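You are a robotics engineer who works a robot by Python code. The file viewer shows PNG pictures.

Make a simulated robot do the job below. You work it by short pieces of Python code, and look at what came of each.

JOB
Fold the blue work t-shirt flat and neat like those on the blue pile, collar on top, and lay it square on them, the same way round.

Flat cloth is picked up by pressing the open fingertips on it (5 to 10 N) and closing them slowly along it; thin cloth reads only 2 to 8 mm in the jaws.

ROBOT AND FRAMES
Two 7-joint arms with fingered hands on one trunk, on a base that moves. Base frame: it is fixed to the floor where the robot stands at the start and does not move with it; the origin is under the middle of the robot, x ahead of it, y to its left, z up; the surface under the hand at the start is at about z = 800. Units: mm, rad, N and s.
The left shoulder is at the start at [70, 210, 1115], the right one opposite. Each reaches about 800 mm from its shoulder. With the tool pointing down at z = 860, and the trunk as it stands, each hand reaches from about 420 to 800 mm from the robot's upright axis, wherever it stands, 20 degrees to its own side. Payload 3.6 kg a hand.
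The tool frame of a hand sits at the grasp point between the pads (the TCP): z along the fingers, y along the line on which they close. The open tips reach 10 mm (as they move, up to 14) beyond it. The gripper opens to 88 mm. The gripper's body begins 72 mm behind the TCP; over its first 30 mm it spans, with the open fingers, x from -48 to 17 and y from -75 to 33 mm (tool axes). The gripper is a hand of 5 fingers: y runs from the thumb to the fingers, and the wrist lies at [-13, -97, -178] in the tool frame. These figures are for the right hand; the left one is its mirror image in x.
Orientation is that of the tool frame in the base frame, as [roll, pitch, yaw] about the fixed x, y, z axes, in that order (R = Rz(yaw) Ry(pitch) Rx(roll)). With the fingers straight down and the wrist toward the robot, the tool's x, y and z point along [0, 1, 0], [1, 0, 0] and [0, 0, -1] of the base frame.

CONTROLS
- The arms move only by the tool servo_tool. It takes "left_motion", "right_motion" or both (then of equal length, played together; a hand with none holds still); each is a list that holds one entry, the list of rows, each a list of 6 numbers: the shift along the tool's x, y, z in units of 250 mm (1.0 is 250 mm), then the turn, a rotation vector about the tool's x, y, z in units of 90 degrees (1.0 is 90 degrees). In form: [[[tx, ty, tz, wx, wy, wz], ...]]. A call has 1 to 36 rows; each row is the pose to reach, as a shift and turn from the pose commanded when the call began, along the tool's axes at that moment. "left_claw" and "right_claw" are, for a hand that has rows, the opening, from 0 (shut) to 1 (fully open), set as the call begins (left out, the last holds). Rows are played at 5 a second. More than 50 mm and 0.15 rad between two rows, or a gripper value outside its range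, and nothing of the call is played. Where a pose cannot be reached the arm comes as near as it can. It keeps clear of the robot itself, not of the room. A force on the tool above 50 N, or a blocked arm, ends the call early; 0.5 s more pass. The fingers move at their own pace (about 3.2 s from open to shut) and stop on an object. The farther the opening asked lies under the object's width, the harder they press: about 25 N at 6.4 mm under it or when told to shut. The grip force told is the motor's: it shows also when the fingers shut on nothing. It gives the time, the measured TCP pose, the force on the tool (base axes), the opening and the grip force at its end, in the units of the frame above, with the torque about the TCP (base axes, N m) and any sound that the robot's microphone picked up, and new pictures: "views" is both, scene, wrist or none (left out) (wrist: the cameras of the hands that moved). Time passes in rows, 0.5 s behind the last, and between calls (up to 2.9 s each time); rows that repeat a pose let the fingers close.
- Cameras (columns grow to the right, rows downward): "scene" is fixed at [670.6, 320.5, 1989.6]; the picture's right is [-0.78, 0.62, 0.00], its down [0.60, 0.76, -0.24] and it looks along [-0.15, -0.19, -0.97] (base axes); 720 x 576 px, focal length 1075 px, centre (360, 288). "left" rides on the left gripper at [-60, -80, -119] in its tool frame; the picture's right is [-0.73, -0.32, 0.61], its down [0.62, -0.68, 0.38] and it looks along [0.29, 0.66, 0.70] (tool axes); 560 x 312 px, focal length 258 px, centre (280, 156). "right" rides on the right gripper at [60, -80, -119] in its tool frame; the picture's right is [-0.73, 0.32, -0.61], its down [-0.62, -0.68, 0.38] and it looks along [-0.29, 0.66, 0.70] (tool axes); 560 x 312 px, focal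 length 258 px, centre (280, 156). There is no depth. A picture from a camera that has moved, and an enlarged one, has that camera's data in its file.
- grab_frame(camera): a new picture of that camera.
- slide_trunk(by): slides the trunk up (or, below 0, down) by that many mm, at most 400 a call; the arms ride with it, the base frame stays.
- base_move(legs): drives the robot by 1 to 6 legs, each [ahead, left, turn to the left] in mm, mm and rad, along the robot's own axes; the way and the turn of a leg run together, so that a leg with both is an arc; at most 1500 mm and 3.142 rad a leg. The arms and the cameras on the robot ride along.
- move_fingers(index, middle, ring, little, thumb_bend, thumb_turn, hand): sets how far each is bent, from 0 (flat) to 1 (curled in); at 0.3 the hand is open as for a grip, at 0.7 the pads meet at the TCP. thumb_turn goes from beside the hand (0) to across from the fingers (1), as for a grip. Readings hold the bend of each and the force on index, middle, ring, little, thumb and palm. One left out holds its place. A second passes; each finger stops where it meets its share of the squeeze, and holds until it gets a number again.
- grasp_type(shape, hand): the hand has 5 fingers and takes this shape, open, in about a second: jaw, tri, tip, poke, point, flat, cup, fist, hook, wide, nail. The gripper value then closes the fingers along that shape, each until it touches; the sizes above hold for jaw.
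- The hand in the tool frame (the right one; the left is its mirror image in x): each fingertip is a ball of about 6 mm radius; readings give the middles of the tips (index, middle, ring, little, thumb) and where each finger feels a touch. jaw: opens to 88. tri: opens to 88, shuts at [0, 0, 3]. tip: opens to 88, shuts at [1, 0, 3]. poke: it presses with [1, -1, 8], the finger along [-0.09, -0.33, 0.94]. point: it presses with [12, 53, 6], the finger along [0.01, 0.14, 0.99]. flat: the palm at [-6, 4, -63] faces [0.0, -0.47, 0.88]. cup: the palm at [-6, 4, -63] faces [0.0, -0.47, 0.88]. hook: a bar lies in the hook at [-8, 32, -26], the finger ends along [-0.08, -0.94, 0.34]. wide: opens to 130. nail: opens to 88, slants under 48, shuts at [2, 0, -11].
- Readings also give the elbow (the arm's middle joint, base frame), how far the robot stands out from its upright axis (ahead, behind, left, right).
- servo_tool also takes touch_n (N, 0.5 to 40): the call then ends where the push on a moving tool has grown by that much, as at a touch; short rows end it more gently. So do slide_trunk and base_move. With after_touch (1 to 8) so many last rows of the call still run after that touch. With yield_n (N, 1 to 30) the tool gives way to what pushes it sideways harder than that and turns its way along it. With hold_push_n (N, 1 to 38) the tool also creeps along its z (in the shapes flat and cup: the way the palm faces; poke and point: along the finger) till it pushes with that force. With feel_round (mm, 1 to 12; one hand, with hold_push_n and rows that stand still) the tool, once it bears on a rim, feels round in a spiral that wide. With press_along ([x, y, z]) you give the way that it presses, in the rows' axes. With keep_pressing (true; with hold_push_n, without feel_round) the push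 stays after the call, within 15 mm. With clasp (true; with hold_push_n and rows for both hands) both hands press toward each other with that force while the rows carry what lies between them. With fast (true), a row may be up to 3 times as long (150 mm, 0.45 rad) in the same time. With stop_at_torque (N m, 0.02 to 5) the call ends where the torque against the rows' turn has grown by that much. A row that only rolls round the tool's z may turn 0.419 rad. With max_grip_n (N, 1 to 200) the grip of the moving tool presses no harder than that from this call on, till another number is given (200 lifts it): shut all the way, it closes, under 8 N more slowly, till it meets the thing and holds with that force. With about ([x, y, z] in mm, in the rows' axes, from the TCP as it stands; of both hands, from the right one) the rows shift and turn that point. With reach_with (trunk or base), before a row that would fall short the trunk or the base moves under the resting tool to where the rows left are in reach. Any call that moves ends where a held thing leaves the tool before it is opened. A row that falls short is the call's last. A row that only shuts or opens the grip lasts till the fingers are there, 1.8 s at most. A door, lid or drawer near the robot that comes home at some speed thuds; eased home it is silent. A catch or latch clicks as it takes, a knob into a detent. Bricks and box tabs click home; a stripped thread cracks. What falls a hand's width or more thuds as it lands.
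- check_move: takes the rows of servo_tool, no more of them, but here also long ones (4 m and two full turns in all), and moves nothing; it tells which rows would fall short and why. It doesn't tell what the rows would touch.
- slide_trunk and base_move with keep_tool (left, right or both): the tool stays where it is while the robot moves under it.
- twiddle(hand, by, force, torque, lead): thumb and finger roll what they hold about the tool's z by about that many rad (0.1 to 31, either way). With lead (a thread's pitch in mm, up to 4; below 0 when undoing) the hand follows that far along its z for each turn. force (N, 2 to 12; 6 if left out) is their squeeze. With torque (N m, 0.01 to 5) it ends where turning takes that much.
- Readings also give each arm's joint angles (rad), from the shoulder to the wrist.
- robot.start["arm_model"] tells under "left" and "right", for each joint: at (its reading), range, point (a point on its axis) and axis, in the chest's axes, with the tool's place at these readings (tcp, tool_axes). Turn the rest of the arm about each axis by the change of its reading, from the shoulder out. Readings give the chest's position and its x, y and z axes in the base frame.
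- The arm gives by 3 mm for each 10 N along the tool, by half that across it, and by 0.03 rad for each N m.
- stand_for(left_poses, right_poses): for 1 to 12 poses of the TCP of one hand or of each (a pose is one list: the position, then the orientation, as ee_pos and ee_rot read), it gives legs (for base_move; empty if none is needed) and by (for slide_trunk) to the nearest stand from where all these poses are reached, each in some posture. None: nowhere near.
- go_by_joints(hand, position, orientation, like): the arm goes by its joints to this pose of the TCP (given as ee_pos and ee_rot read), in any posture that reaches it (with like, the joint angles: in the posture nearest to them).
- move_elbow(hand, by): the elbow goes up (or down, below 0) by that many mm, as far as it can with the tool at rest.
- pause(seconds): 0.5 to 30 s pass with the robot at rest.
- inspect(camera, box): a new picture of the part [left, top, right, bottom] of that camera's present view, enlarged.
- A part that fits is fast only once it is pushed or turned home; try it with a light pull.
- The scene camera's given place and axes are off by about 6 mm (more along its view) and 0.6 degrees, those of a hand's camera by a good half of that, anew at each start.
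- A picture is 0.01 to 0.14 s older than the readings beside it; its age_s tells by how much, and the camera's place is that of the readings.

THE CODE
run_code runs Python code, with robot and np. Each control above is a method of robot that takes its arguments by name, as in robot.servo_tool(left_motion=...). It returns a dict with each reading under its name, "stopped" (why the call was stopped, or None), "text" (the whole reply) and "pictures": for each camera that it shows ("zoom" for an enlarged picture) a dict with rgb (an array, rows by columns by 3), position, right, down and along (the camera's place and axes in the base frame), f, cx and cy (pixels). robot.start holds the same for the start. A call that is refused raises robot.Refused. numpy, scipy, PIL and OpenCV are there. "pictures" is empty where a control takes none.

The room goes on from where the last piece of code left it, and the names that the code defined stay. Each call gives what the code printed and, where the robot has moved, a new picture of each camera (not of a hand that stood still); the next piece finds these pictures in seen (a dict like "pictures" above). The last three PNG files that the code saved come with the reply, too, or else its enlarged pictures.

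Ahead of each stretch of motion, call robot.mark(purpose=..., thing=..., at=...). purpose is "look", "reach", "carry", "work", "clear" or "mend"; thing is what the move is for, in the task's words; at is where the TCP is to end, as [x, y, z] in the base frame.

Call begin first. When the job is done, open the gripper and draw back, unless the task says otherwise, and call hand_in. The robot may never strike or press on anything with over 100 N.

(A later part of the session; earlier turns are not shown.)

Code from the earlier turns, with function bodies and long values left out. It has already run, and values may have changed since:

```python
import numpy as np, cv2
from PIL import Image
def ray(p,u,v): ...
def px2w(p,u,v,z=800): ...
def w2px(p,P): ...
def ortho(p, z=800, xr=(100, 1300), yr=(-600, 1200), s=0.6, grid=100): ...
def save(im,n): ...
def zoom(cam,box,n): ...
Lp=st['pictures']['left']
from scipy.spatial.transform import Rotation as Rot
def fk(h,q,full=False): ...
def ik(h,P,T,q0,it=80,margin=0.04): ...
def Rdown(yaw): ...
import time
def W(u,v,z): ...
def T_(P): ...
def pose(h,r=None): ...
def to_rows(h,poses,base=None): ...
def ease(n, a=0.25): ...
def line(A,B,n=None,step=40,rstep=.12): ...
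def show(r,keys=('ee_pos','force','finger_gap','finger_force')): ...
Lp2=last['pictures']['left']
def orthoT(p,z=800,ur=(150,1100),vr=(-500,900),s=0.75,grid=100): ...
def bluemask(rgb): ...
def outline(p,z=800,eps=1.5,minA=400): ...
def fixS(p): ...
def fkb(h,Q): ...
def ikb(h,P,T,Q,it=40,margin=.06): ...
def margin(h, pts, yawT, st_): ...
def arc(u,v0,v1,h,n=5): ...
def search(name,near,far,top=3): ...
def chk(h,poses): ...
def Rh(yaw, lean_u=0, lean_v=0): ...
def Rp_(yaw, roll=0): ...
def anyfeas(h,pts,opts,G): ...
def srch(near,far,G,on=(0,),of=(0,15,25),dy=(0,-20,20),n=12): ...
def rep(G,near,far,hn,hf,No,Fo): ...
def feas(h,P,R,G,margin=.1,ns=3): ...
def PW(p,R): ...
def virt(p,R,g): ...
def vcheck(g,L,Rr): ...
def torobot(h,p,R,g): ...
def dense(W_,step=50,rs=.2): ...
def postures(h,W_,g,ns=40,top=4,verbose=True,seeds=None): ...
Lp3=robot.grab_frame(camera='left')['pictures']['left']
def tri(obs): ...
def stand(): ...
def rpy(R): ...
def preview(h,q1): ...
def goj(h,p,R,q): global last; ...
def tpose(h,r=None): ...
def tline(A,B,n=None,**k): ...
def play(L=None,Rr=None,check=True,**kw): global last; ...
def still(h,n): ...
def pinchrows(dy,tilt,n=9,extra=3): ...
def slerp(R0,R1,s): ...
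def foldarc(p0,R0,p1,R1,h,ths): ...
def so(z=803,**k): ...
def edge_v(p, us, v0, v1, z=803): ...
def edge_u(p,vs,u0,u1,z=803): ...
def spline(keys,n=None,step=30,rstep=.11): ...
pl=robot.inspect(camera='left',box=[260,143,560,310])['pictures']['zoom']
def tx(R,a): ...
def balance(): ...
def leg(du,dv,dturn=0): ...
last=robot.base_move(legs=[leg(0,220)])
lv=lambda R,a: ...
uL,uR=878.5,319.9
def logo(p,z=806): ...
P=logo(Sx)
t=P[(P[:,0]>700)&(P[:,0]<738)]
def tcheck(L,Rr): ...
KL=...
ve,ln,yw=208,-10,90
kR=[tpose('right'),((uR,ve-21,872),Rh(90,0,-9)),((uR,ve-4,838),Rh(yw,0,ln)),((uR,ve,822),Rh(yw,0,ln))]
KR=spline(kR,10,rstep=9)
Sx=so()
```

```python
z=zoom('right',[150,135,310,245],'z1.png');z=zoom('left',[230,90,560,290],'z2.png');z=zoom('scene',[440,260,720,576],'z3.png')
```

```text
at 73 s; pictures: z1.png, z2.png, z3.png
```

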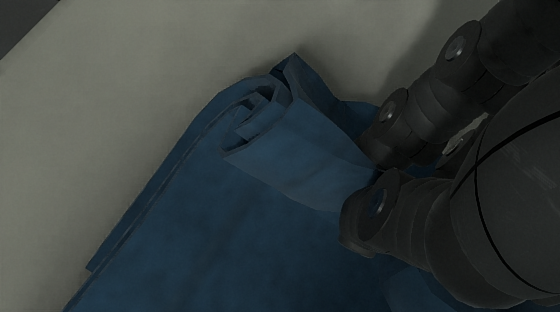

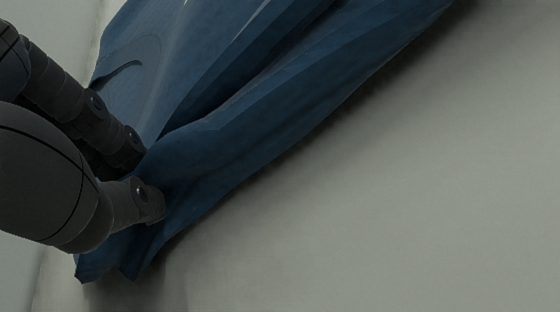

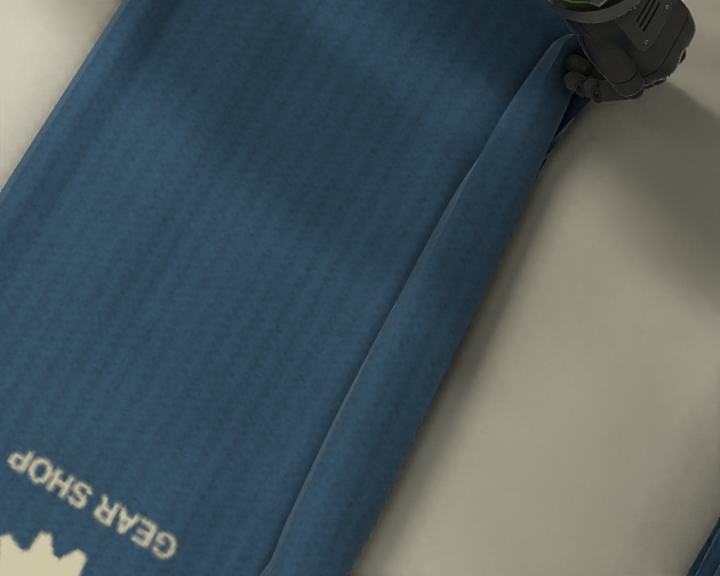

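```python
print(T_(px2w(robot.inspect(camera='right',box=[150,135,310,245])['pictures']['zoom'],90,270,802)))
g=stand();print(g)
def vq(g,L,Rr):
    kw={}
    if L: kw['left_motion']=[to_rows('left',[virt(p,R,g) for p,R in L])]
    if Rr: kw['right_motion']=[to_rows('right',[virt(p,R,g) for p,R in Rr])]
    t=robot.check_move(**kw)['text'];return ' | '.join(l[:150] for l in t.split('\n') if 'fingertips' not in l)
for dv,dz in [(0,0),(0,50),(0,100),(60,0),(60,50),(100,0)]:
  for ln in (-25,-40,-55):
    gg=(g[0],g[1]+dv,g[2],g[3]+dz)
    L=[((uL,182,927),lv(Rp_(-86,12),-14)),((uL,142,905),lv(Rp_(-86,14),-14)),((uL,190,850),lv(Rp_(-88,12),-28)),((uL,228,826),lv(Rp_(-88,12),-38))]
    Rr=[((uR,165,927),Rh(90,0,-10)),((uR,125,905),Rh(90,0,-15)),((uR,173,850),Rh(90,0,ln*.8)),((uR,211,826),Rh(90,0,ln))]
    print(dv,dz,ln,vq(gg,L,Rr))
```

```text
[278.80058811 166.68731735 802.        ]
(np.float64(103.90332096586674), np.float64(200.2439010114018), np.float64(-47.61279277537141), 1115.1)
0 0 -25 right hand would fall short: row 4 (row 4: the arm would meet the robot's body; short by 39.0 mm and 0.087 rad; the last pose is in reach with the tru
0 0 -40 right hand would fall short: row 3, 4 (row 3: the arm would meet the robot's body; short by 20.0 mm and 0.087 rad; no clear posture reaches the last p
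0 0 -55 right hand would fall short: row 3, 4 (row 3: the arm would meet the robot's body; short by 34.0 mm and 0.227 rad; no clear posture reaches the last p
0 50 -25 left hand would fall short: row 4 (row 4: the arm is stretched; short by 17.0 mm and 0.07 rad; the last pose is in reach with the trunk moved by -50.0 | right hand would fall short: row 4 (row 4: the arm would meet the robot's body; short by 38.0 mm and 0.087 rad; another posture of the arm reaches the
0 50 -40 left hand would fall short: row 4 (row 4: the arm is stretched; short by 17.0 mm and 0.07 rad; the last pose is in reach with the trunk moved by -50.0 | right hand would fall short: row 3, 4 (row 3: the arm would meet the robot's body; short by 20.0 mm and 0.087 rad; no clear posture reaches the last p
0 50 -55 left hand would fall short: row 4 (row 4: the arm is stretched; short by 17.0 mm and 0.07 rad; the last pose is in reach with the trunk moved by -50.0 | right hand would fall short: row 3, 4 (row 3: the arm would meet the robot's body; short by 34.0 mm and 0.227 rad; no clear posture reaches the last p
0 100 -25 left hand would fall short: row 4 (row 4: the arm is stretched; short by 46.0 mm and 0.175 rad; the last pose is in reach with the trunk moved by -100
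0 100 -40 left hand would fall short: row 4 (row 4: the arm is stretched; short by 46.0 mm and 0.175 rad; the last pose is in reach with the trunk moved by -100 | right hand would fall short: row 4 (row 4: the arm would meet the robot's body; short by 35.0 mm and 0.105 rad; no clear posture reaches the last pose
0 100 -55 left hand would fall short: row 4 (row 4: the arm is stretched; short by 45.0 mm and 0.175 rad; the last pose is in reach with the trunk moved by -100 | right hand would fall short: row 3, 4 (row 3: joint 2, 6 at its end (1 is at the shoulder); short by 16.0 mm and 0.105 rad; no clear posture reaches t
60 0 -25 every row is in reach
60 0 -40 right hand would fall short: row 4 (row 4: the arm would meet the robot's body; short by 20.0 mm and 0.052 rad; the last pose is in reach with the tru
60 0 -55 right hand would fall short: row 4 (row 4: joint 6 at its end (1 is at the shoulder); short by 45.0 mm and 0.192 rad; no clear posture reaches the las
60 50 -25 left hand would fall short: row 4 (row 4: the arm is stretched; short by 4.0 mm and 0.017 rad; the last pose is in reach with the trunk moved by -150.
60 50 -40 left hand would fall short: row 4 (row 4: the arm is stretched; short by 4.0 mm and 0.017 rad; the last pose is in reach with the trunk moved by -150. | right hand would fall short: row 4 (row 4: the arm would meet the robot's body; short by 18.0 mm and 0.052 rad; another posture of the arm reaches the
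60 50 -55 left hand would fall short: row 4 (row 4: the arm is stretched; short by 4.0 mm and 0.017 rad; the last pose is in reach with the trunk moved by -150. | right hand would fall short: row 4 (row 4: joint 6 at its end (1 is at the shoulder); short by 45.0 mm and 0.209 rad; no clear posture reaches the las
100 0 -25 every row is in reach
100 0 -40 every row is in reach
100 0 -55 right hand would fall short: row 4 (row 4: joint 2, 6 at its end (1 is at the shoulder); short by 18.0 mm and 0.07 rad; no clear posture reaches the l
at 73 s; pictures: scene, 149_zoom.png
```

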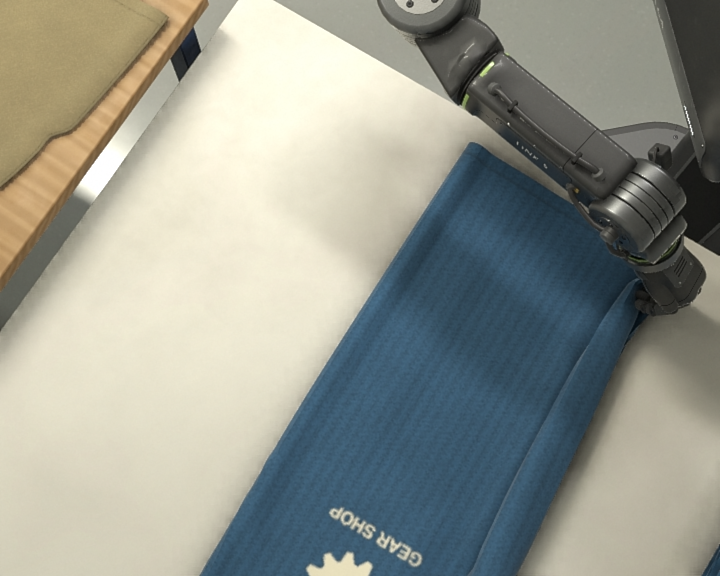

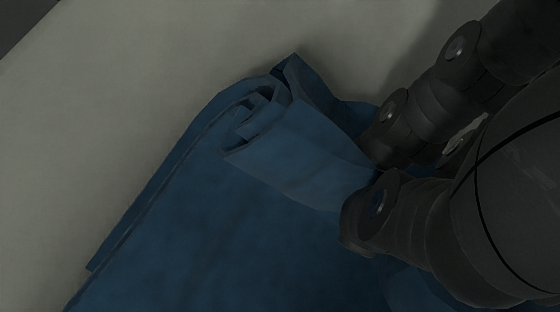

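```python
robot.mark(purpose="mend",thing="blue work t-shirt, rolled left edge",at=list(map(float,W(uL,228,826))))
last=robot.base_move(legs=[leg(0,100)],keep_tool='both');show(last);print(stand())
kL=[tpose('left'),((uL,208,868),lv(Rp_(-87,12),-22)),((uL,175,925),lv(Rp_(-86,14),-18)),((uL,146,915),lv(Rp_(-84,17),-18)),((uL,144,885),lv(Rp_(-84,17),-22))]
kR=[tpose('right'),((uR,191,868),Rh(90,0,-13)),((uR,158,925),Rh(90,0,-16)),((uR,129,915),Rh(90,0,-19)),((uR,127,885),Rh(90,0,-22))]
KL=spline(kL,12,rstep=9);KR=spline(kR,12,rstep=9)
kL2=[kL[-1],((uL,165,862),lv(Rp_(-86,15),-28)),((uL,200,840),lv(Rp_(-88,13),-35)),((uL,227,827),lv(Rp_(-88,12),-38))]
kR2=[kR[-1],((uR,148,862),Rh(90,0,-28)),((uR,183,840),Rh(90,0,-36)),((uR,211,827),Rh(90,0,-40))]
KL+=spline(kL2,10,rstep=9);KR+=spline(kR2,10,rstep=9)
print(tcheck(KL,KR))
play(KL,KR,views='both')
Sx=so();print(edge_v(Sx,range(290,851,60),-250,100));print(edge_v(Sx,range(350,700,50),300,100))
z=zoom('right',[150,135,310,245],'z1.png');z=zoom('left',[230,90,560,290],'z2.png')
```

```text
t 75.6 stopped: None
left uvz [879.2 226.  823.1] ydir [ 0.03 -0.91  0.41] zdir [ 0.21 -0.4  -0.89] F [0.5, -0.7, 0.0] gap 0.0 gf 25.5
right uvz [320.4 208.  822.9] ydir [-0.    0.99 -0.17] zdir [-0.   -0.17 -0.99] F [1.1, 0.5, 1.3] gap 0.0 gf 25.0
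(np.float64(104.25699702040873), np.float64(299.5797198948662), np.float64(-47.61279277537141), 1115.1)
every row is in reach
t 80.4 stopped: None
left uvz [878.5 226.5 827.1] ydir [ 0.04 -0.79  0.61] zdir [ 0.21 -0.59 -0.78] F [0.1, -0.2, 0.5] gap 0.0 gf 25.5
right uvz [320.  210.5 826.8] ydir [ 0.    0.76 -0.65] zdir [-0.   -0.65 -0.76] F [1.1, -0.1, -0.7] gap 0.0 gf 25.1
[(290, -49.0), (350, -49.5), (410, -49.5), (470, -49.5), (530, -49.0), (590, -49.0), (650, -48.0), (710, -46.0), (770, -42.5), (830, -40.0)]
[(350, 209.0), (400, 213.0), (450, 217.0), (500, 222.0), (550, 226.5), (600, 230.0), (650, 233.0)]
at 80 s; pictures: scene, right, left, o_scene.png, z1.png, z2.png
```

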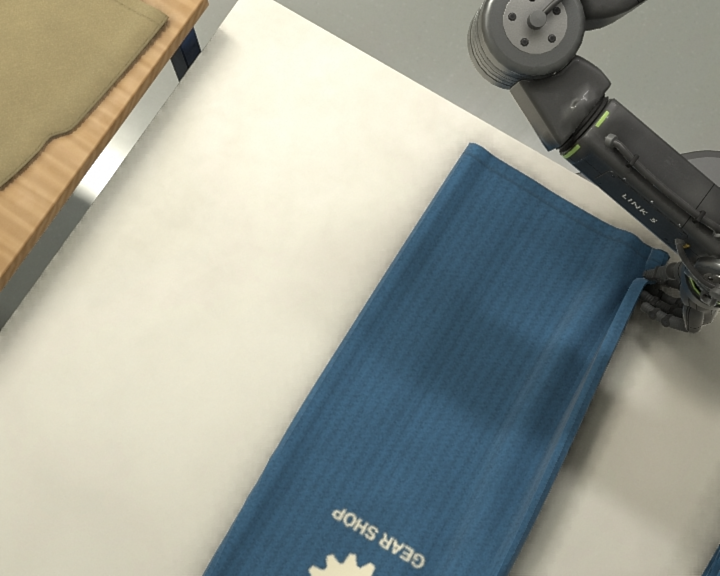

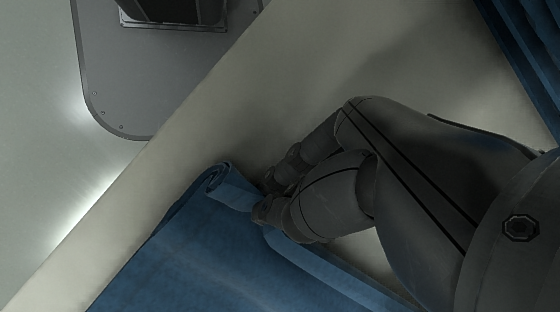

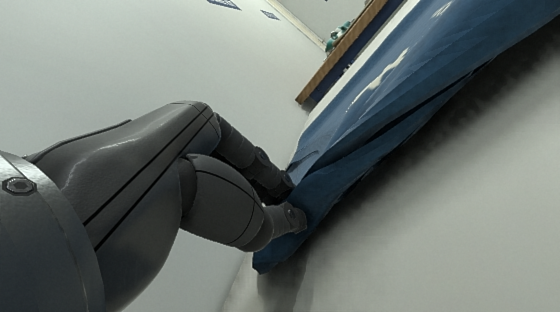

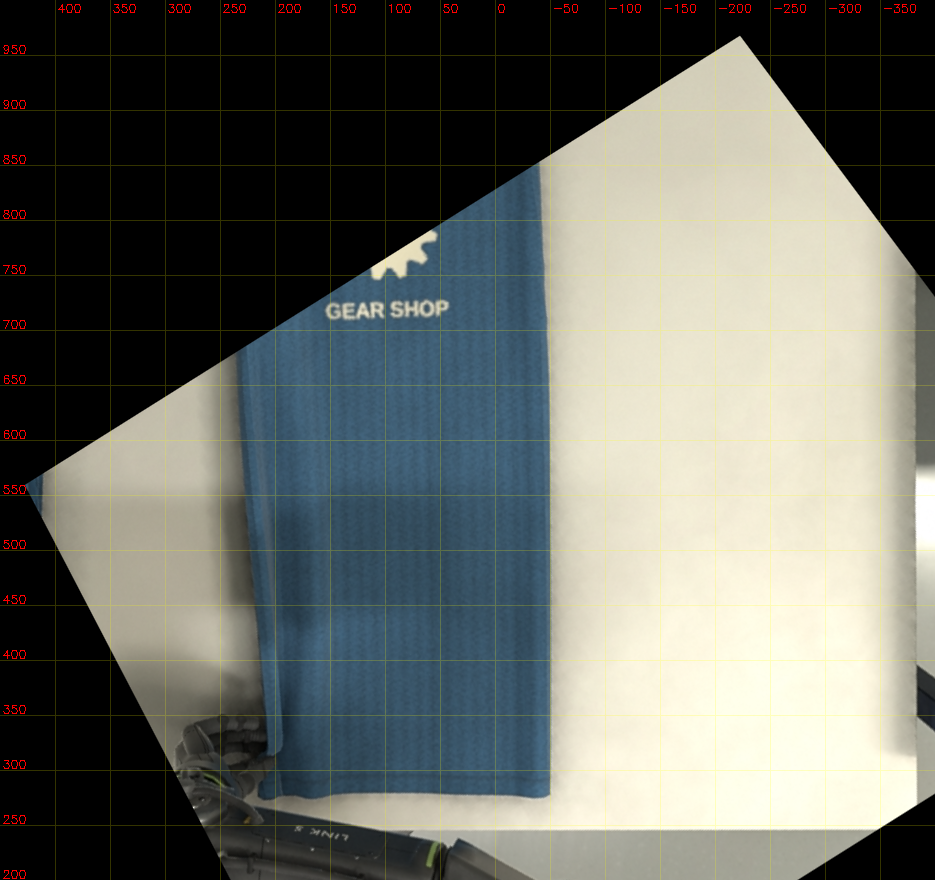

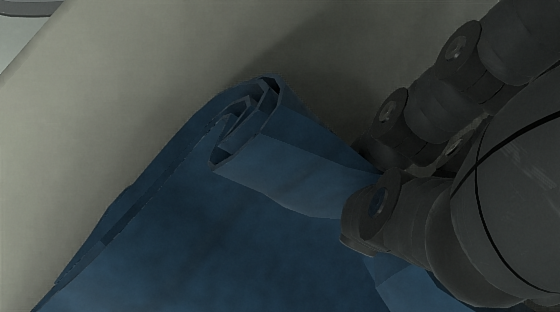

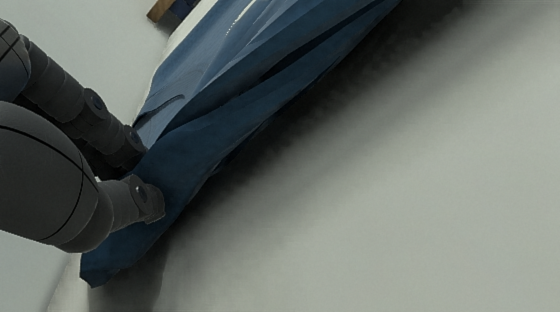

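```python
robot.mark(purpose="clear",thing="blue work t-shirt, left edge",at=list(map(float,W(uL,280,880))))
play(tline(tpose('left'),((uL,231,826),lv(Rp_(-88,12),-22)),6),tline(tpose('right'),((uR,214,824),Rh(90,0,-24)),6),left_claw=.3,right_claw=.3,views='both')
Sx=so();print(edge_v(Sx,range(290,700,50),300,100))
z=zoom('right',[150,135,330,265],'z1.png');z=zoom('left',[230,90,560,290],'z2.png')
```

```text
t 82.1 stopped: None
left uvz [878.8 231.3 825.8] ydir [ 0.03 -0.92  0.38] zdir [ 0.21 -0.36 -0.91] F [-0.5, 0.5, 0.1] gap 28.0 gf 0.0
right uvz [319.9 214.8 824. ] ydir [ 0.    0.91 -0.41] zdir [ 0.   -0.41 -0.91] F [0.2, -0.5, -0.3] gap 28.0 gf 0.0
[(290, 194.5), (340, 226.5), (390, 229.0), (440, 230.5), (490, 233.0), (540, 235.5), (590, 237.5), (640, 239.0), (690, 218.0)]
at 82 s; pictures: scene, right, left, o_scene.png, z1.png, z2.png
```

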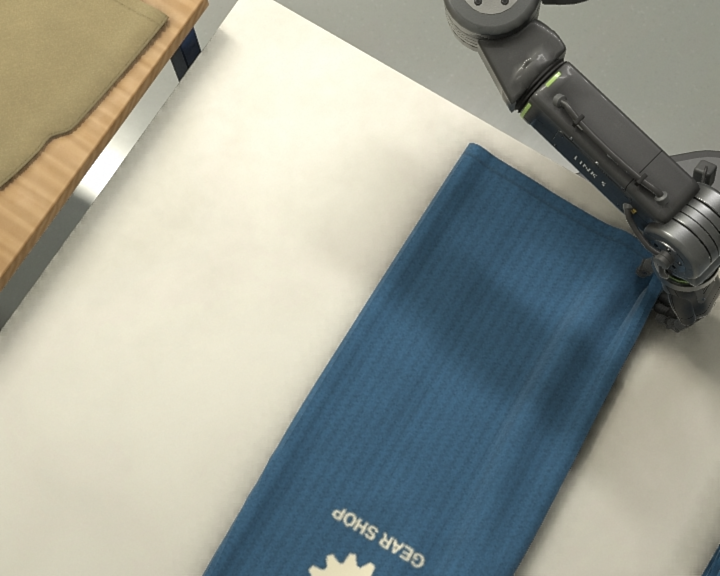

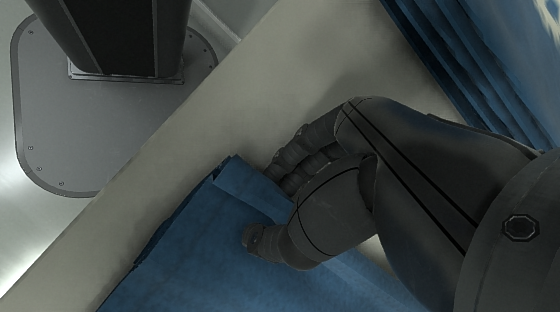

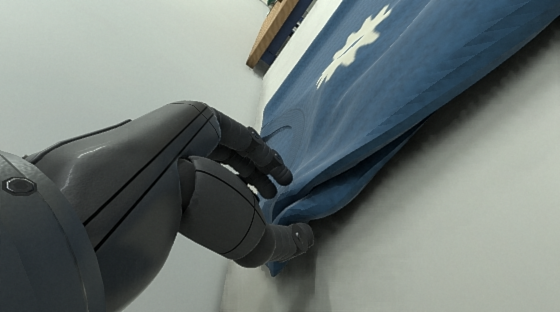

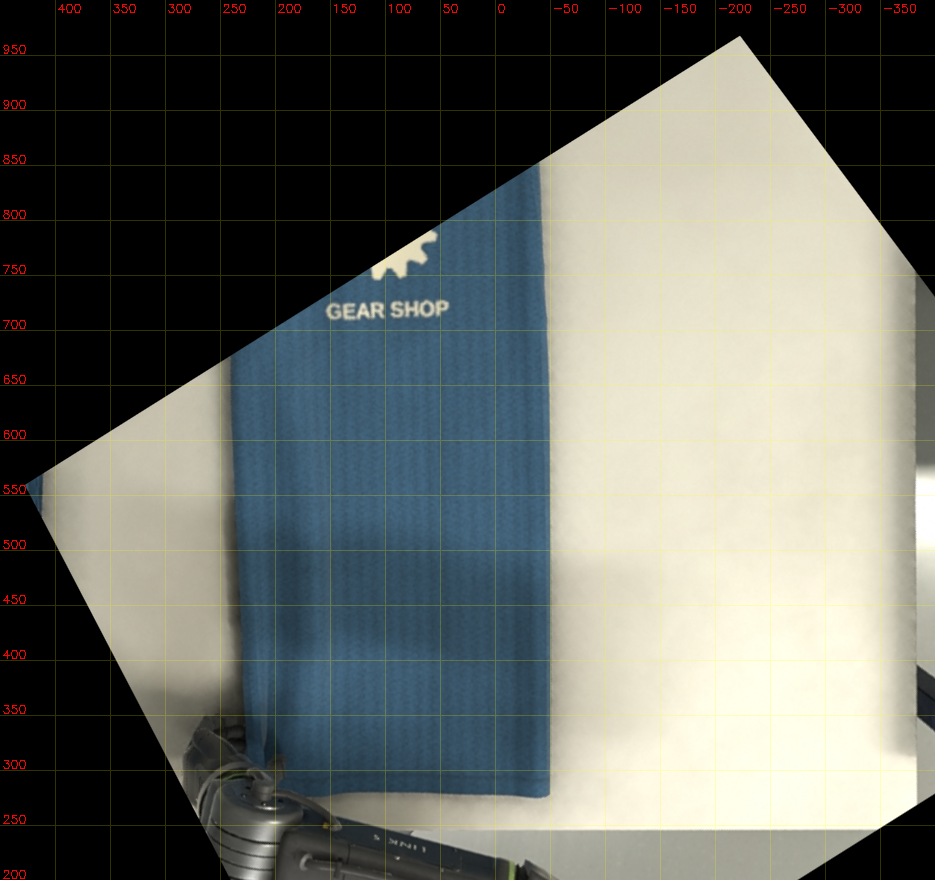

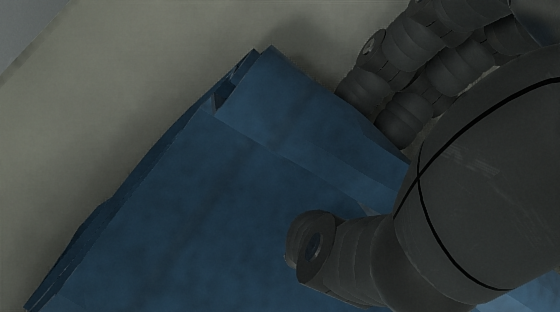

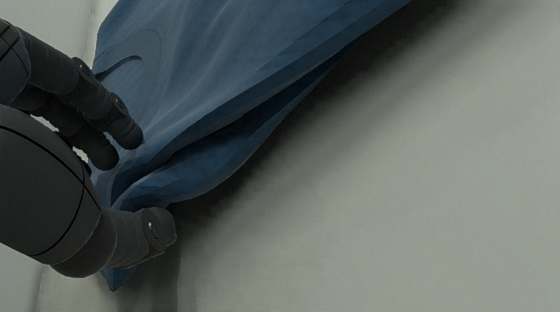

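```python
KR=spline([tpose('right'),((314,213,819),Rh(90,0,-4)),((310,235,818),Rh(90,0,0)),((310,264,819),Rh(90,0,0))],9,step=12,rstep=.2)
KL=spline([tpose('left'),((uL,238,836),lv(Rp_(-88,12),-15)),((870,250,880),lv(Rp_(-80,10),-5))],9)
KR+=spline([KR[-1],((315,268,860),Rh(88)),((350,215,940),Rh(70)),((400,130,990),Rh(45))],13)
KL+=spline([KL[-1],((830,270,960),Rp_(-60,5)),((740,280,1020),Rp_(-25))],13)
play(KL,KR,views='both');print(last['left_joint angles'],last['right_joint angles'])
Sx=so();print(edge_v(Sx,range(290,700,50),300,100))
pl=robot.grab_frame(camera='left')['pictures']['left'];save(orthoT(pl,808,(600,1050),(-150,400),1.6,50),'o_left.png')
```

```text
Traceback (most recent call last):
  File "code55", line 6, in <module>
    play(KL,KR,views='both');print(last['left_joint angles'],last['right_joint angles'])
    ~~~~^^^^^^^^^^^^^^^^^^^^
  File "code26", line 13, in play
    last=robot.servo_tool(**m,**kw);show(last);return last
Refused: row 3 steps farther than a row can; nothing moved
at 82 s; pictures: scene
```

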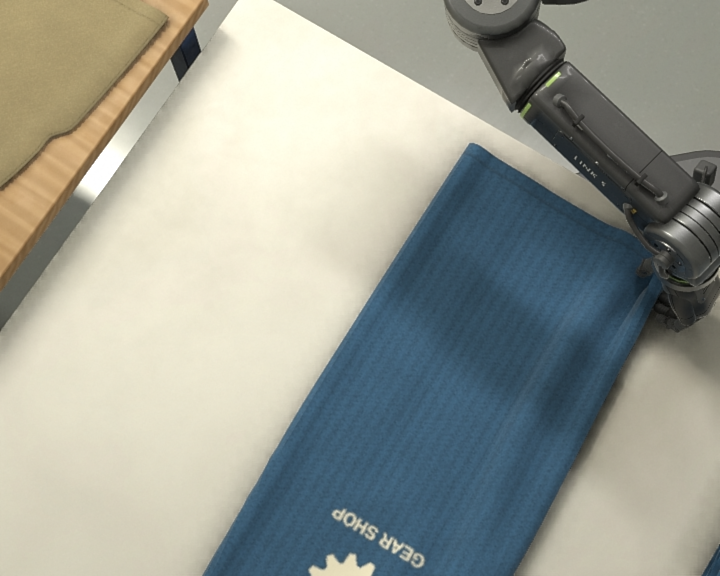

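```python
def Rl(yaw,lean): return Rot.from_rotvec([0,-np.radians(lean),0]).as_matrix()@Rdown(np.radians(yaw))
best=[]
for u0 in (-140,-100,-60,-20,20):
  for cz in (1150,1200,1250,1300):
    gg=(u0,552,0,cz)
    Wp=[((670,670,1250),Rl(0,25)),((650,670,1205),Rl(0,25)),((480,670,1060),Rl(0,25)),((330,670,915),Rl(0,25)),((290,670,868),Rl(0,25)),((230,670,940),Rl(0,15))]
    q,e,m=postures('left',Wp,gg,ns=12,top=1,verbose=False);print(u0,cz,round(e,3),round(m,2),q[0].round(2),q[-2].round(2))
pr=robot.grab_frame(camera='right')['pictures']['right']
save(np.vstack([orthoT(p,0,(-500,1100),(-400,1600),.35,200) for p in (pr,Lp2)]),'o.png')
```

```text
-140 1150 0.193 0.05 [ 1.96  0.06 -1.85  0.38 -1.56  0.83 -2.71] [ 2.    0.47 -2.52  2.46 -2.81  1.36 -0.77]
-140 1200 0.131 0.05 [ 1.76  0.04 -1.12  0.38  0.83 -0.9   0.4 ] [-0.11  0.42 -0.58  2.46 -0.35 -1.36  0.7 ]
-140 1250 0.033 0.05 [ 1.59 -0.03 -0.51  0.42  0.27 -0.91  0.29] [-0.09  0.54 -0.7   2.33 -0.42 -1.24  0.93]
-140 1300 0.0 0.15 [ 1.44  0.01 -0.52  0.59  0.23 -0.91  0.35] [-0.18  0.49 -0.67  2.18 -0.51 -1.06  0.96]
-100 1150 0.292 0.05 [ 2.04  0.15 -1.87  0.61 -1.65  0.86 -2.56] [ 1.97  0.45 -2.52  2.46 -2.81  1.36 -0.75]
-100 1200 0.222 0.05 [ 1.63  0.18 -0.91  0.83  0.59 -1.13  0.52] [-0.13  0.49 -0.72  2.46 -0.49 -1.36  0.85]
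-100 1250 0.113 0.05 [ 2.05  0.24 -2.18  0.95  1.39 -0.65  0.99] [-0.    0.72 -0.95  2.42 -0.51 -1.36  1.17]
-100 1300 0.0 0.07 [ 1.26  0.11 -0.52  1.03  0.2  -1.14  0.42] [-0.29  0.53 -0.7   2.26 -0.61 -1.07  1.03]
-60 1150 0.372 0.05 [ 2.16  0.32 -1.95  1.01 -1.75  0.89 -2.29] [ 1.93  0.42 -2.52  2.46 -2.81  1.36 -0.72]
-60 1200 0.291 0.05 [ 1.35 -0.34  0.28  1.15 -0.41 -1.35 -0.11] [-0.61  0.01 -0.46  2.46 -0.64 -0.93  0.39]
-60 1250 0.173 0.05 [ 2.29  0.22 -2.51  1.25  1.43 -0.51  1.3 ] [-0.12  0.73 -0.99  2.46 -0.66 -1.36  1.2 ]
-60 1300 0.037 0.05 [ 1.91  0.45 -1.92  1.31  0.93 -0.84  1.24] [ 0.06  0.8  -1.24  2.32 -0.69 -1.36  1.45]
-20 1150 0.449 0.05 [ 2.35  0.37 -2.16  1.27 -1.68  0.83 -2.11] [ 2.2  -0.35 -2.52  2.46 -2.18  1.36  0.1 ]
-20 1200 0.466 0.05 [ 2.2   0.46 -2.03  1.39 -1.94  0.89 -1.98] [ 1.82  0.4  -2.52  2.46 -2.81  1.36 -0.72]
-20 1250 0.207 0.05 [ 1.09 -0.35  0.17  1.44 -0.35 -1.36 -0.11] [-0.93 -0.13 -0.32  2.46 -0.51 -0.57  0.21]
-20 1300 0.069 0.05 [ 0.97 -0.35  0.14  1.53 -0.34 -1.36 -0.12] [-0.94 -0.21 -0.22  2.36 -0.3  -0.45  0.  ]
20 1150 0.546 0.05 [ 2.62  0.28 -2.51  1.48  1.65 -0.62  1.18] [ 2.15 -0.35 -2.4   2.46  0.99 -1.36  2.95]
20 1200 0.458 0.05 [ 2.16  0.58 -1.87  1.6  -2.06  1.05 -1.93] [ 2.04 -0.35 -2.52  2.46 -2.29  1.36 -0.12]
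20 1250 0.436 0.05 [ 2.21  0.56 -2.07  1.68  1.01 -0.94  1.41] [-0.35  0.75 -1.14  2.46 -1.03 -1.36  1.34]
20 1300 0.182 0.05 [ 2.32  0.43 -2.39  1.73  0.92 -0.76  1.72] [-0.39  0.77 -1.08  2.39 -1.   -1.27  1.4 ]
at 82 s; pictures: o.png
```

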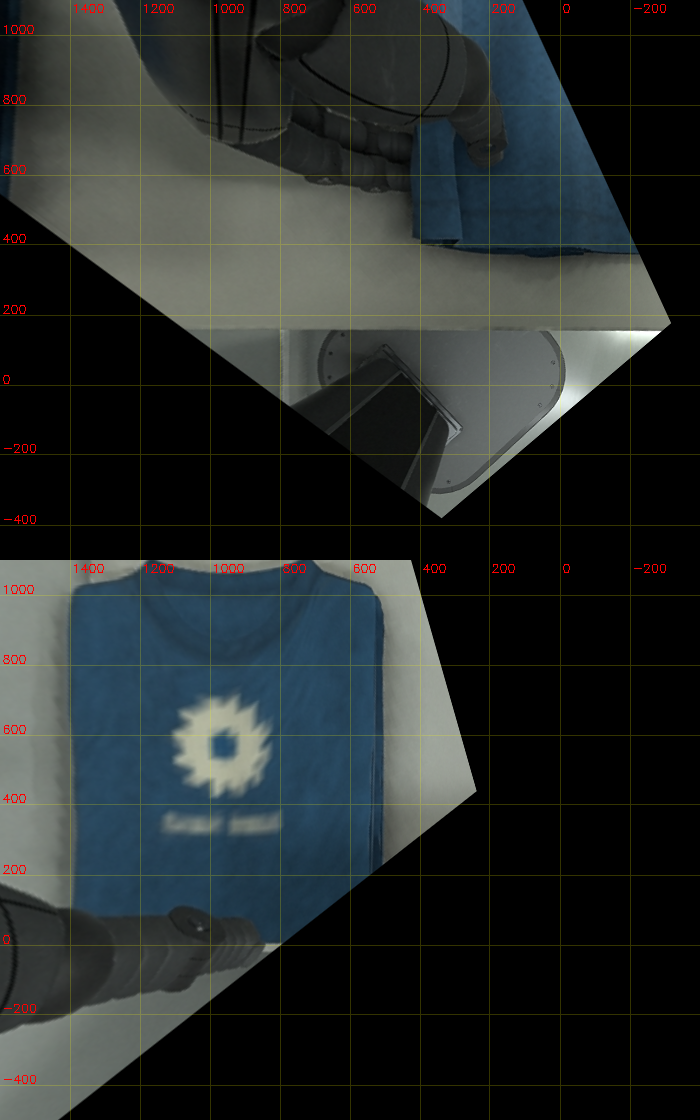

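```python
import os,glob
fs=sorted(glob.glob('*.png'));print(len(fs),[f for f in fs if 'right' in f or 'left' in f])
f=[f for f in fs if 'right' in f][3];print(Image.open(f).info)
```

```text
7 ['o_left.png', 'o_right.png']
Traceback (most recent call last):
  File "code57", line 4, in <module>
    f=[f for f in fs if 'right' in f][3];print(Image.open(f).info)
      ~~~~~~~~~~~~~~~~~~~~~~~~~~~~~~~^^^
IndexError: list index out of range
at 82 s; pictures: none, as the robot has not moved
```

```python
pr=robot.grab_frame(camera='right')['pictures']['right'];print(T_(pr['position']))
pw=zoom('right',[170,0,290,67],'z1.png')
pw2=robot.grab_frame(camera='right')['pictures']['right']
# earlier views of the left: stretch contrast
def st_(p):
    g=cv2.cvtColor(p['rgb'],cv2.COLOR_RGB2GRAY);g=np.clip((g.astype('f4')-95)*3.2,0,255).astype('u1');return cv2.cvtColor(cv2.resize(g,None,fx=1.5,fy=1.5),cv2.COLOR_GRAY2RGB)
save(np.vstack([st_(Lp),st_(Lp2)]),'z2.png')
for p in (Lp,Lp2,Lp3):print(T_(p['position']))
```

```text
[259.59390917 190.41024741 966.1       ]
[ 442.34742121  183.65200503 1179.9       ]
[ 399.5180733   357.48806849 1249.8       ]
[ 497.17357354  336.73202666 1250.1       ]
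at 82 s; pictures: z1.png, z2.png
```

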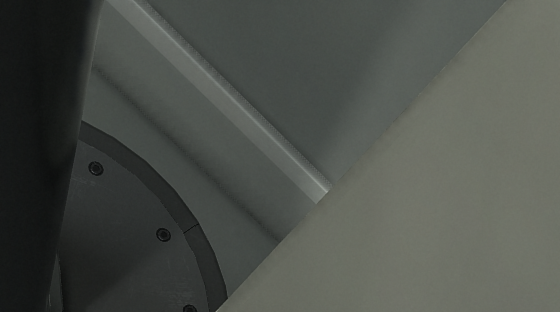

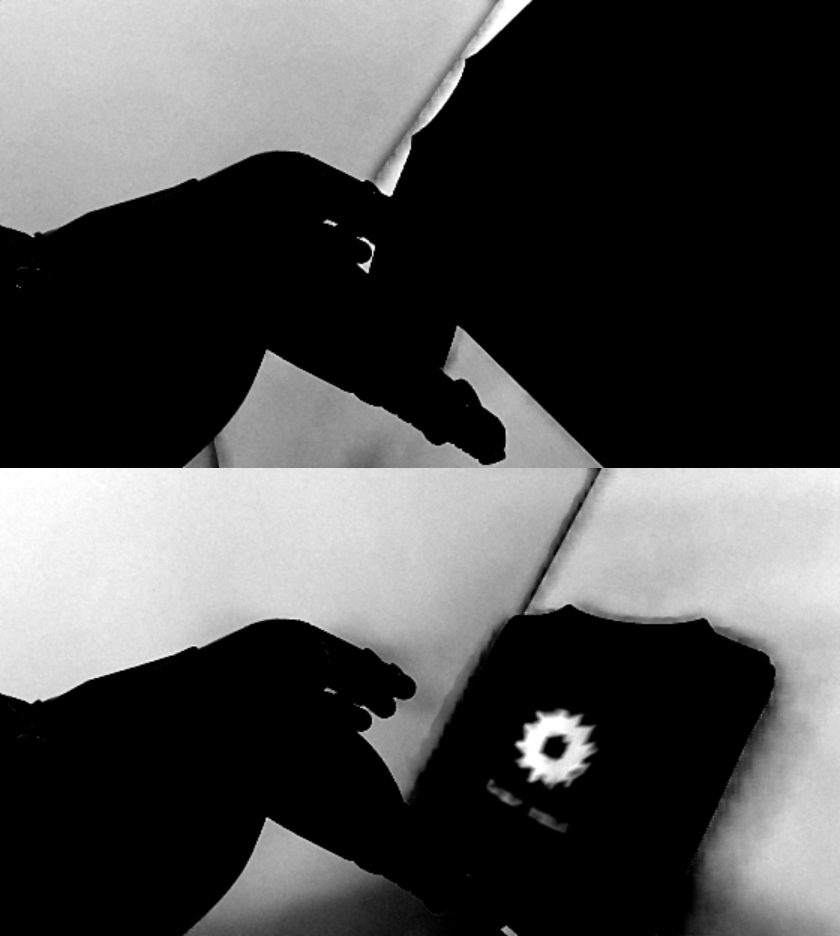

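```python
print('floor line',[T_(px2w(pw,u,v,0)).round() for u,v in [(95,68),(180,150),(275,240)]])
for z in (60,80,100):print('top back edge',z,[T_(px2w(pw,u,v,z)).round() for u,v in [(140,0),(240,98),(330,187)]])
print(last['left_elbow'],T_(last['left_elbow']),last['stands out'])
# old views: room corner seen by left cam at t=7.8 (pose from readings)
def cam_from(h,p,R):
    P,Rw=PW(p,R);s=1 if h=='right' else -1
    return dict(position=P+Rw@np.array([60*s,-80,-119.]),right=Rw@np.array([-.7266,.3231*s,-.6064*s]),down=Rw@np.array([-.6234*s,-.6811,.3839]),along=Rw@np.array([-.289*s,.657,.6963]),f=257.9,cx=280,cy=156)
c=cam_from('left',(654.9,200.3,1130.3),Rdown(np.arctan2(.54,.84)))
for u,v in [(20,5),(100,50),(175,98)]:
    d=T_(ray(c,u,v));o=T_(c['position']);print('corner ray: at u=1005 ->',(o+d*(1005-o[0])/d[0]).round())
```

```text
floor line [array([-30., 723.,   0.]), array([ 54., 722.,   0.]), array([154., 722.,   0.])]
top back edge 60 [array([-25., 759.,  60.]), array([ 71., 759.,  60.]), array([163., 758.,  60.])]
top back edge 80 [array([-19., 746.,  80.]), array([ 75., 746.,  80.]), array([165., 746.,  80.])]
top back edge 100 [array([-13., 734., 100.]), array([ 79., 734., 100.]), array([168., 733., 100.])]
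[383.0, 648.0, 1008.0] [ 576.69120463  483.75639996 1008.        ] [620.0, 270.0, 670.0, 270.0]
corner ray: at u=1005 -> [1005.  726. 1316.]
corner ray: at u=1005 -> [1005.  714. 1185.]
corner ray: at u=1005 -> [1005.  723.  996.]
at 82 s; pictures: none, as the robot has not moved
```

```python
def Rc(yaw,lean,roll):
    return Rot.from_rotvec([0,-np.radians(lean),0]).as_matrix()@Rot.from_rotvec([np.radians(roll),0,0]).as_matrix()@Rdown(np.radians(yaw))
def elbow_max(P,R,G):
    a=np.radians(G[:,2]);S=np.c_[G[:,0]+67*np.cos(a)-209*np.sin(a),G[:,1]+67*np.sin(a)+209*np.cos(a),G[:,3]]
    Wr=np.array(P)+R@np.array([13,-97,-178.]);d=np.linalg.norm(Wr-S,axis=1);n=(Wr-S)/d[:,None]
    x=(308**2-293**2+d**2)/(2*d);rho=np.sqrt(np.maximum(308**2-x**2,0))
    return S[:,1]+n[:,1]*x+rho*np.sqrt(1-n[:,1]**2)
G4=np.array([(u,v,hd,cz) for u in range(-240,161,40) for v in range(60,421,40) for hd in (-10,0,10,20,30,40,50) for cz in (1114,1200,1260,1320,1380)],float)
a=np.radians(G4[:,2]);G4=G4[G4[:,0]+115*np.abs(np.sin(a))-10*np.cos(a)<=200]
t0=time.time();OKp={}
keys=dict(A=(660,1245),B=(480,1050),C=(290,868))
for n,(u,z) in keys.items():
    for ln in (0,15,30):
        Rl_=Rc(0,ln,15);ok=elbow_max((u,662,z),Rl_,G4)<650
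        idx=np.where(ok)[0];ok[idx]=feas('left',(u,662,z),Rl_,G4[idx],.12)
        idx=np.where(ok)[0]
        if len(idx): ok[idx]=feas('right',(u,442,z),Rc(0,ln,5),G4[idx],.12)
        OKp[n,ln]=ok;print(n,ln,ok.sum(),round(time.time()-t0))
an={n:np.any([OKp[n,l] for l in (0,15,30)],0) for n in keys}
print('all',G4[an['A']&an['B']&an['C']]);print('AB',len(G4[an['A']&an['B']]),G4[an['A']&an['B']][:60].tolist());print('BC',G4[an['B']&an['C']][:80].tolist())
```

```text
A 0 55 0
A 15 89 0
A 30 99 1
B 0 241 1
B 15 184 1
B 30 103 1
C 0 235 2
C 15 59 2
C 30 34 2
all []
AB 31 [[0.0, 140.0, 20.0, 1320.0], [0.0, 140.0, 20.0, 1380.0], [40.0, 100.0, 30.0, 1320.0], [40.0, 100.0, 30.0, 1380.0], [40.0, 140.0, 30.0, 1200.0], [40.0, 140.0, 30.0, 1260.0], [40.0, 140.0, 30.0, 1320.0], [40.0, 140.0, 30.0, 1380.0], [80.0, 60.0, 30.0, 1260.0], [80.0, 100.0, 30.0, 1200.0], [80.0, 100.0, 30.0, 1320.0], [80.0, 100.0, 30.0, 1380.0], [80.0, 100.0, 40.0, 1320.0], [80.0, 140.0, 30.0, 1380.0], [80.0, 140.0, 40.0, 1200.0], [80.0, 140.0, 40.0, 1260.0], [120.0, 60.0, 40.0, 1260.0], [120.0, 60.0, 40.0, 1320.0], [120.0, 100.0, 30.0, 1114.0], [120.0, 100.0, 30.0, 1200.0], [120.0, 100.0, 30.0, 1320.0], [120.0, 100.0, 30.0, 1380.0], [120.0, 100.0, 40.0, 1200.0], [120.0, 100.0, 40.0, 1260.0], [120.0, 100.0, 40.0, 1320.0], [120.0, 100.0, 40.0, 1380.0], [120.0, 140.0, 40.0, 1114.0], [120.0, 140.0, 40.0, 1200.0], [120.0, 140.0, 40.0, 1260.0], [120.0, 140.0, 40.0, 1320.0], [120.0, 140.0, 40.0, 1380.0]]
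BC [[-200.0, 140.0, 20.0, 1114.0], [-200.0, 140.0, 20.0, 1200.0], [-200.0, 180.0, 20.0, 1320.0], [-160.0, 140.0, 20.0, 1200.0], [-160.0, 140.0, 20.0, 1260.0], [-160.0, 140.0, 20.0, 1320.0], [-160.0, 140.0, 30.0, 1114.0], [-160.0, 140.0, 30.0, 1200.0], [-160.0, 180.0, 20.0, 1380.0], [-160.0, 180.0, 30.0, 1320.0], [-120.0, 100.0, 30.0, 1114.0], [-120.0, 100.0, 30.0, 1200.0], [-120.0, 100.0, 30.0, 1260.0], [-120.0, 140.0, 20.0, 1320.0], [-120.0, 140.0, 30.0, 1200.0], [-120.0, 140.0, 30.0, 1260.0], [-120.0, 140.0, 30.0, 1320.0], [-120.0, 140.0, 40.0, 1114.0], [-120.0, 180.0, 30.0, 1380.0], [-120.0, 180.0, 40.0, 1260.0], [-80.0, 100.0, 30.0, 1114.0], [-80.0, 100.0, 30.0, 1200.0], [-80.0, 100.0, 30.0, 1260.0], [-80.0, 100.0, 30.0, 1320.0], [-80.0, 100.0, 30.0, 1380.0], [-80.0, 100.0, 40.0, 1114.0], [-80.0, 140.0, 30.0, 1260.0], [-80.0, 140.0, 30.0, 1320.0], [-80.0, 140.0, 30.0, 1380.0], [-80.0, 140.0, 40.0, 1114.0], [-80.0, 140.0, 40.0, 1200.0], [-80.0, 140.0, 40.0, 1260.0], [-80.0, 180.0, 40.0, 1320.0], [-80.0, 180.0, 40.0, 1380.0], [-40.0, 100.0, 40.0, 1114.0], [-40.0, 100.0, 40.0, 1200.0], [-40.0, 100.0, 40.0, 1260.0], [-40.0, 100.0, 40.0, 1320.0], [-40.0, 100.0, 40.0, 1380.0], [-40.0, 140.0, 30.0, 1320.0], [-40.0, 140.0, 30.0, 1380.0], [-40.0, 140.0, 40.0, 1114.0], [-40.0, 140.0, 40.0, 1200.0], [-40.0, 140.0, 40.0, 1260.0], [-40.0, 140.0, 40.0, 1320.0], [-40.0, 140.0, 40.0, 1380.0], [-40.0, 180.0, 40.0, 1380.0], [0.0, 100.0, 40.0, 1114.0], [0.0, 100.0, 40.0, 1380.0], [0.0, 140.0, 40.0, 1260.0], [0.0, 140.0, 40.0, 1320.0], [0.0, 140.0, 40.0, 1380.0], [0.0, 140.0, 50.0, 1200.0], [0.0, 140.0, 50.0, 1260.0], [40.0, 60.0, 50.0, 1114.0], [40.0, 100.0, 50.0, 1114.0], [40.0, 100.0, 50.0, 1200.0], [40.0, 100.0, 50.0, 1260.0], [40.0, 140.0, 50.0, 1114.0], [40.0, 140.0, 50.0, 1200.0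], [40.0, 140.0, 50.0, 1260.0], [80.0, 140.0, 50.0, 1114.0]]
at 82 s; pictures: none, as the robot has not moved
```

```python
G5=np.array([(u,v,hd,cz) for u in range(40,141,20) for v in range(80,181,20) for hd in (20,25,30,35,40) for cz in (1114,1160,1200,1240,1280,1320)],float)
a=np.radians(G5[:,2]);G5=G5[G5[:,0]+115*np.abs(np.sin(a))-10*np.cos(a)<=195]
def both(G,u,vl,vr,z,lns,mg=.15,wall=True):
    out={}
    for ln in lns:
        Rl_=Rc(0,ln,12);ok=elbow_max((u,vl,z),Rl_,G)<660
        idx=np.where(ok)[0]
        if len(idx):ok[idx]=feas('left',(u,vl,z),Rl_,G[idx],mg)
        idx=np.where(ok)[0]
        if len(idx): ok[idx]=feas('right',(u,vr,z),Rc(0,ln,0),G[idx],mg)
        out[ln]=ok
    return out
Pn=both(G5,607,203,-14,808,(0,));Up=both(G5,607,250,33,1240,(10,20,30));A_=both(G5,660,660,443,1240,(10,20,30));B_=both(G5,500,660,443,1070,(0,10,20))
anyv=lambda d:np.any(list(d.values()),0)
print([anyv(d).sum() for d in (Pn,Up,A_,B_)])
for j in np.where(anyv(Pn)&anyv(Up)&anyv(A_)&anyv(B_))[0]:print(G5[j],[[k for k in d if d[k][j]] for d in (Up,A_,B_)])
```

```text
[np.int64(397), np.int64(595), np.int64(420), np.int64(389)]
[  60.  120.   25. 1200.] [[10, 20], [30], [0]]
[  60.  120.   25. 1240.] [[10, 20], [20, 30], [0]]
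[  60.  140.   25. 1114.] [[10, 20, 30], [30], [0, 10]]
[  60.  140.   25. 1160.] [[10, 20, 30], [30], [0]]
[  80.  100.   30. 1200.] [[10, 20], [30], [0]]
[  80.  120.   30. 1160.] [[10, 20], [30], [0]]
[  80.  120.   30. 1200.] [[10], [20, 30], [0]]
[  80.  140.   25. 1114.] [[10, 20, 30], [30], [0]]
[  80.  140.   25. 1160.] [[10, 20], [20, 30], [0]]
[  80.  140.   30. 1114.] [[10, 20, 30], [30], [0, 10]]
[ 100.  120.   30. 1160.] [[10, 20], [20, 30], [0]]
[ 100.  140.   30. 1114.] [[10, 20, 30], [30], [0, 10]]
[ 100.  140.   30. 1160.] [[10, 20], [20, 30], [0]]
[ 120.  120.   30. 1160.] [[10], [20, 30], [0]]
[ 120.  140.   30. 1160.] [[10], [20, 30], [0]]
at 82 s; pictures: none, as the robot has not moved
```

```python
KR=spline([tpose('right'),((314,213,819),Rh(90,0,-4)),((310,235,818),Rh(90,0,0)),((310,264,819),Rh(90,0,0))],11,step=14,rstep=.11)
KL=spline([tpose('left'),((uL,238,836),lv(Rp_(-88,12),-15)),((870,248,880),lv(Rp_(-80,10),-5))],11)
KR+=spline([KR[-1],((318,268,860),Rh(87)),((400,190,930),Rh(55)),((600,-14,950),Rh(0))],20,step=38)
KL+=spline([KL[-1],((840,250,930),Rp_(-62,5)),((680,215,960),Rc(-12,0,8))],20,step=38)
def maxstep(h,K):
    K=[tpose(h)]+K;return max(np.linalg.norm(a[0]-b[0]) for a,b in zip(K,K[1:])).round(1),max(Rot.from_matrix(a[1].T@b[1]).magnitude() for a,b in zip(K,K[1:])).round(3)
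print(maxstep('left',KL),maxstep('right',KR),tcheck(KL,KR))
g0=np.array(stand());g1=np.array([90,135,29,1114.])
for h,K in (('left',KL),('right',KR)):
    q,e,m=postures(h,[tpose(h)]+K[::3]+[K[-1]],g0,top=1,seeds=[last[h+'_joint angles']]);q=q[-1]
    for s in np.linspace(0,1,12)[1:]:
        gg=g0+(g1-g0)*s;qq,e,m=postures(h,[K[-1],K[-1]],gg,top=1,seeds=[q],verbose=False);q=qq[-1]
        print('   ',h,round(s,2),round(e,3),round(m,2),q.round(2))
```

```text
Traceback (most recent call last):
  File "code62", line 8, in <module>
    print(maxstep('left',KL),maxstep('right',KR),tcheck(KL,KR))
          ~~~~~~~^^^^^^^^^^^
  File "code62", line 7, in maxstep
    K=[tpose(h)]+K;return max(np.linalg.norm(a[0]-b[0]) for a,b in zip(K,K[1:])).round(1),max(Rot.from_matrix(a[1].T@b[1]).magnitude() for a,b in zip(K,K[1:])).round(3)
                                                                                          ^^^^^^^^^^^^^^^^^^^^^^^^^^^^^^^^^^^^^^^^^^^^^^^^^^^^^^^^^^^^^^^^^^^^^^^^^^^
AttributeError: 'float' object has no attribute 'round'
at 82 s; pictures: none, as the robot has not moved
```

```python
def maxstep(h,K):
    K=[tpose(h)]+K;return round(float(max(np.linalg.norm(a[0]-b[0]) for a,b in zip(K,K[1:]))),1),round(float(max(Rot.from_matrix(a[1].T@b[1]).magnitude() for a,b in zip(K,K[1:]))),3)
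print(maxstep('left',KL),maxstep('right',KR),tcheck(KL,KR))
g0=np.array(stand());g1=np.array([90,135,29,1114.])
for h,K in (('left',KL),('right',KR)):
    q,e,m=postures(h,[tpose(h)]+K[::3]+[K[-1]],g0,top=1,seeds=[last[h+'_joint angles']]);q=q[-1]
    for s in np.linspace(0,1,9)[1:]:
        gg=g0+(g1-g0)*s;qq,e,m=postures(h,[K[-1],K[-1]],gg,top=1,seeds=[q],verbose=False);q=qq[-1]
        print('   ',h,round(s,2),round(e,3),round(m,2),q.round(2))
```

```text
(16.8, 0.074) (32.4, 0.1) every row is in reach
left err 0.044 mg 0.05 trav 10.6 [ 0.68  1.08 -0.61  0.83  2.24 -0.95 -1.58] -> [ 2.45  1.19 -2.52  2.13  1.14 -1.36  1.48] elb [ 187.  471. -108.] minz 1007
    left 0.12 0.0 0.13 [ 2.35  0.96 -2.44  2.08  1.19 -1.26  1.51]
    left 0.25 0.0 0.22 [ 2.25  0.76 -2.35  1.97  1.24 -1.15  1.48]
    left 0.38 0.001 0.3 [ 2.16  0.58 -2.27  1.85  1.29 -1.08  1.4 ]
    left 0.5 0.0 0.38 [ 2.09  0.41 -2.19  1.72  1.33 -1.02  1.3 ]
    left 0.62 0.0 0.44 [ 2.03  0.24 -2.12  1.57  1.38 -0.97  1.18]
    left 0.75 0.0 0.47 [ 1.97  0.07 -2.05  1.4   1.44 -0.94  1.02]
    left 0.88 0.001 0.3 [ 1.91 -0.1  -1.98  1.21  1.5  -0.92  0.84]
    left 1.0 0.0 0.1 [ 1.84 -0.3  -1.91  0.97  1.56 -0.92  0.62]
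right err 0.000 mg 0.14 trav 4.6 [ 1.38 -0.08 -1.76  2.05  1.38 -1.28 -0.26] -> [ 1.48  0.01 -1.4   1.21  1.19 -1.1   0.4 ] elb [365. 157. -61.] minz 997
    right 0.12 0.001 0.27 [ 1.48  0.24 -1.41  1.45  1.13 -1.15  0.59]
    right 0.25 0.0 0.21 [ 1.48  0.45 -1.41  1.65  1.07 -1.2   0.75]
    right 0.38 0.0 0.15 [ 1.47  0.66 -1.41  1.83  1.03 -1.26  0.88]
    right 0.5 0.0 0.1 [ 1.46  0.86 -1.39  1.99  1.01 -1.31  1.  ]
    right 0.62 0.0 0.06 [ 1.45  1.07 -1.38  2.13  1.   -1.36  1.1 ]
    right 0.75 0.0 0.05 [ 1.52  1.28 -1.47  2.26  1.   -1.36  1.2 ]
    right 0.88 0.001 0.05 [ 1.91  1.5  -1.87  2.37  1.   -1.36  1.27]
    right 1.0 0.002 0.05 [ 1.28  1.73 -1.25  2.46  1.01 -1.36  1.31]
at 82 s; pictures: scene
```

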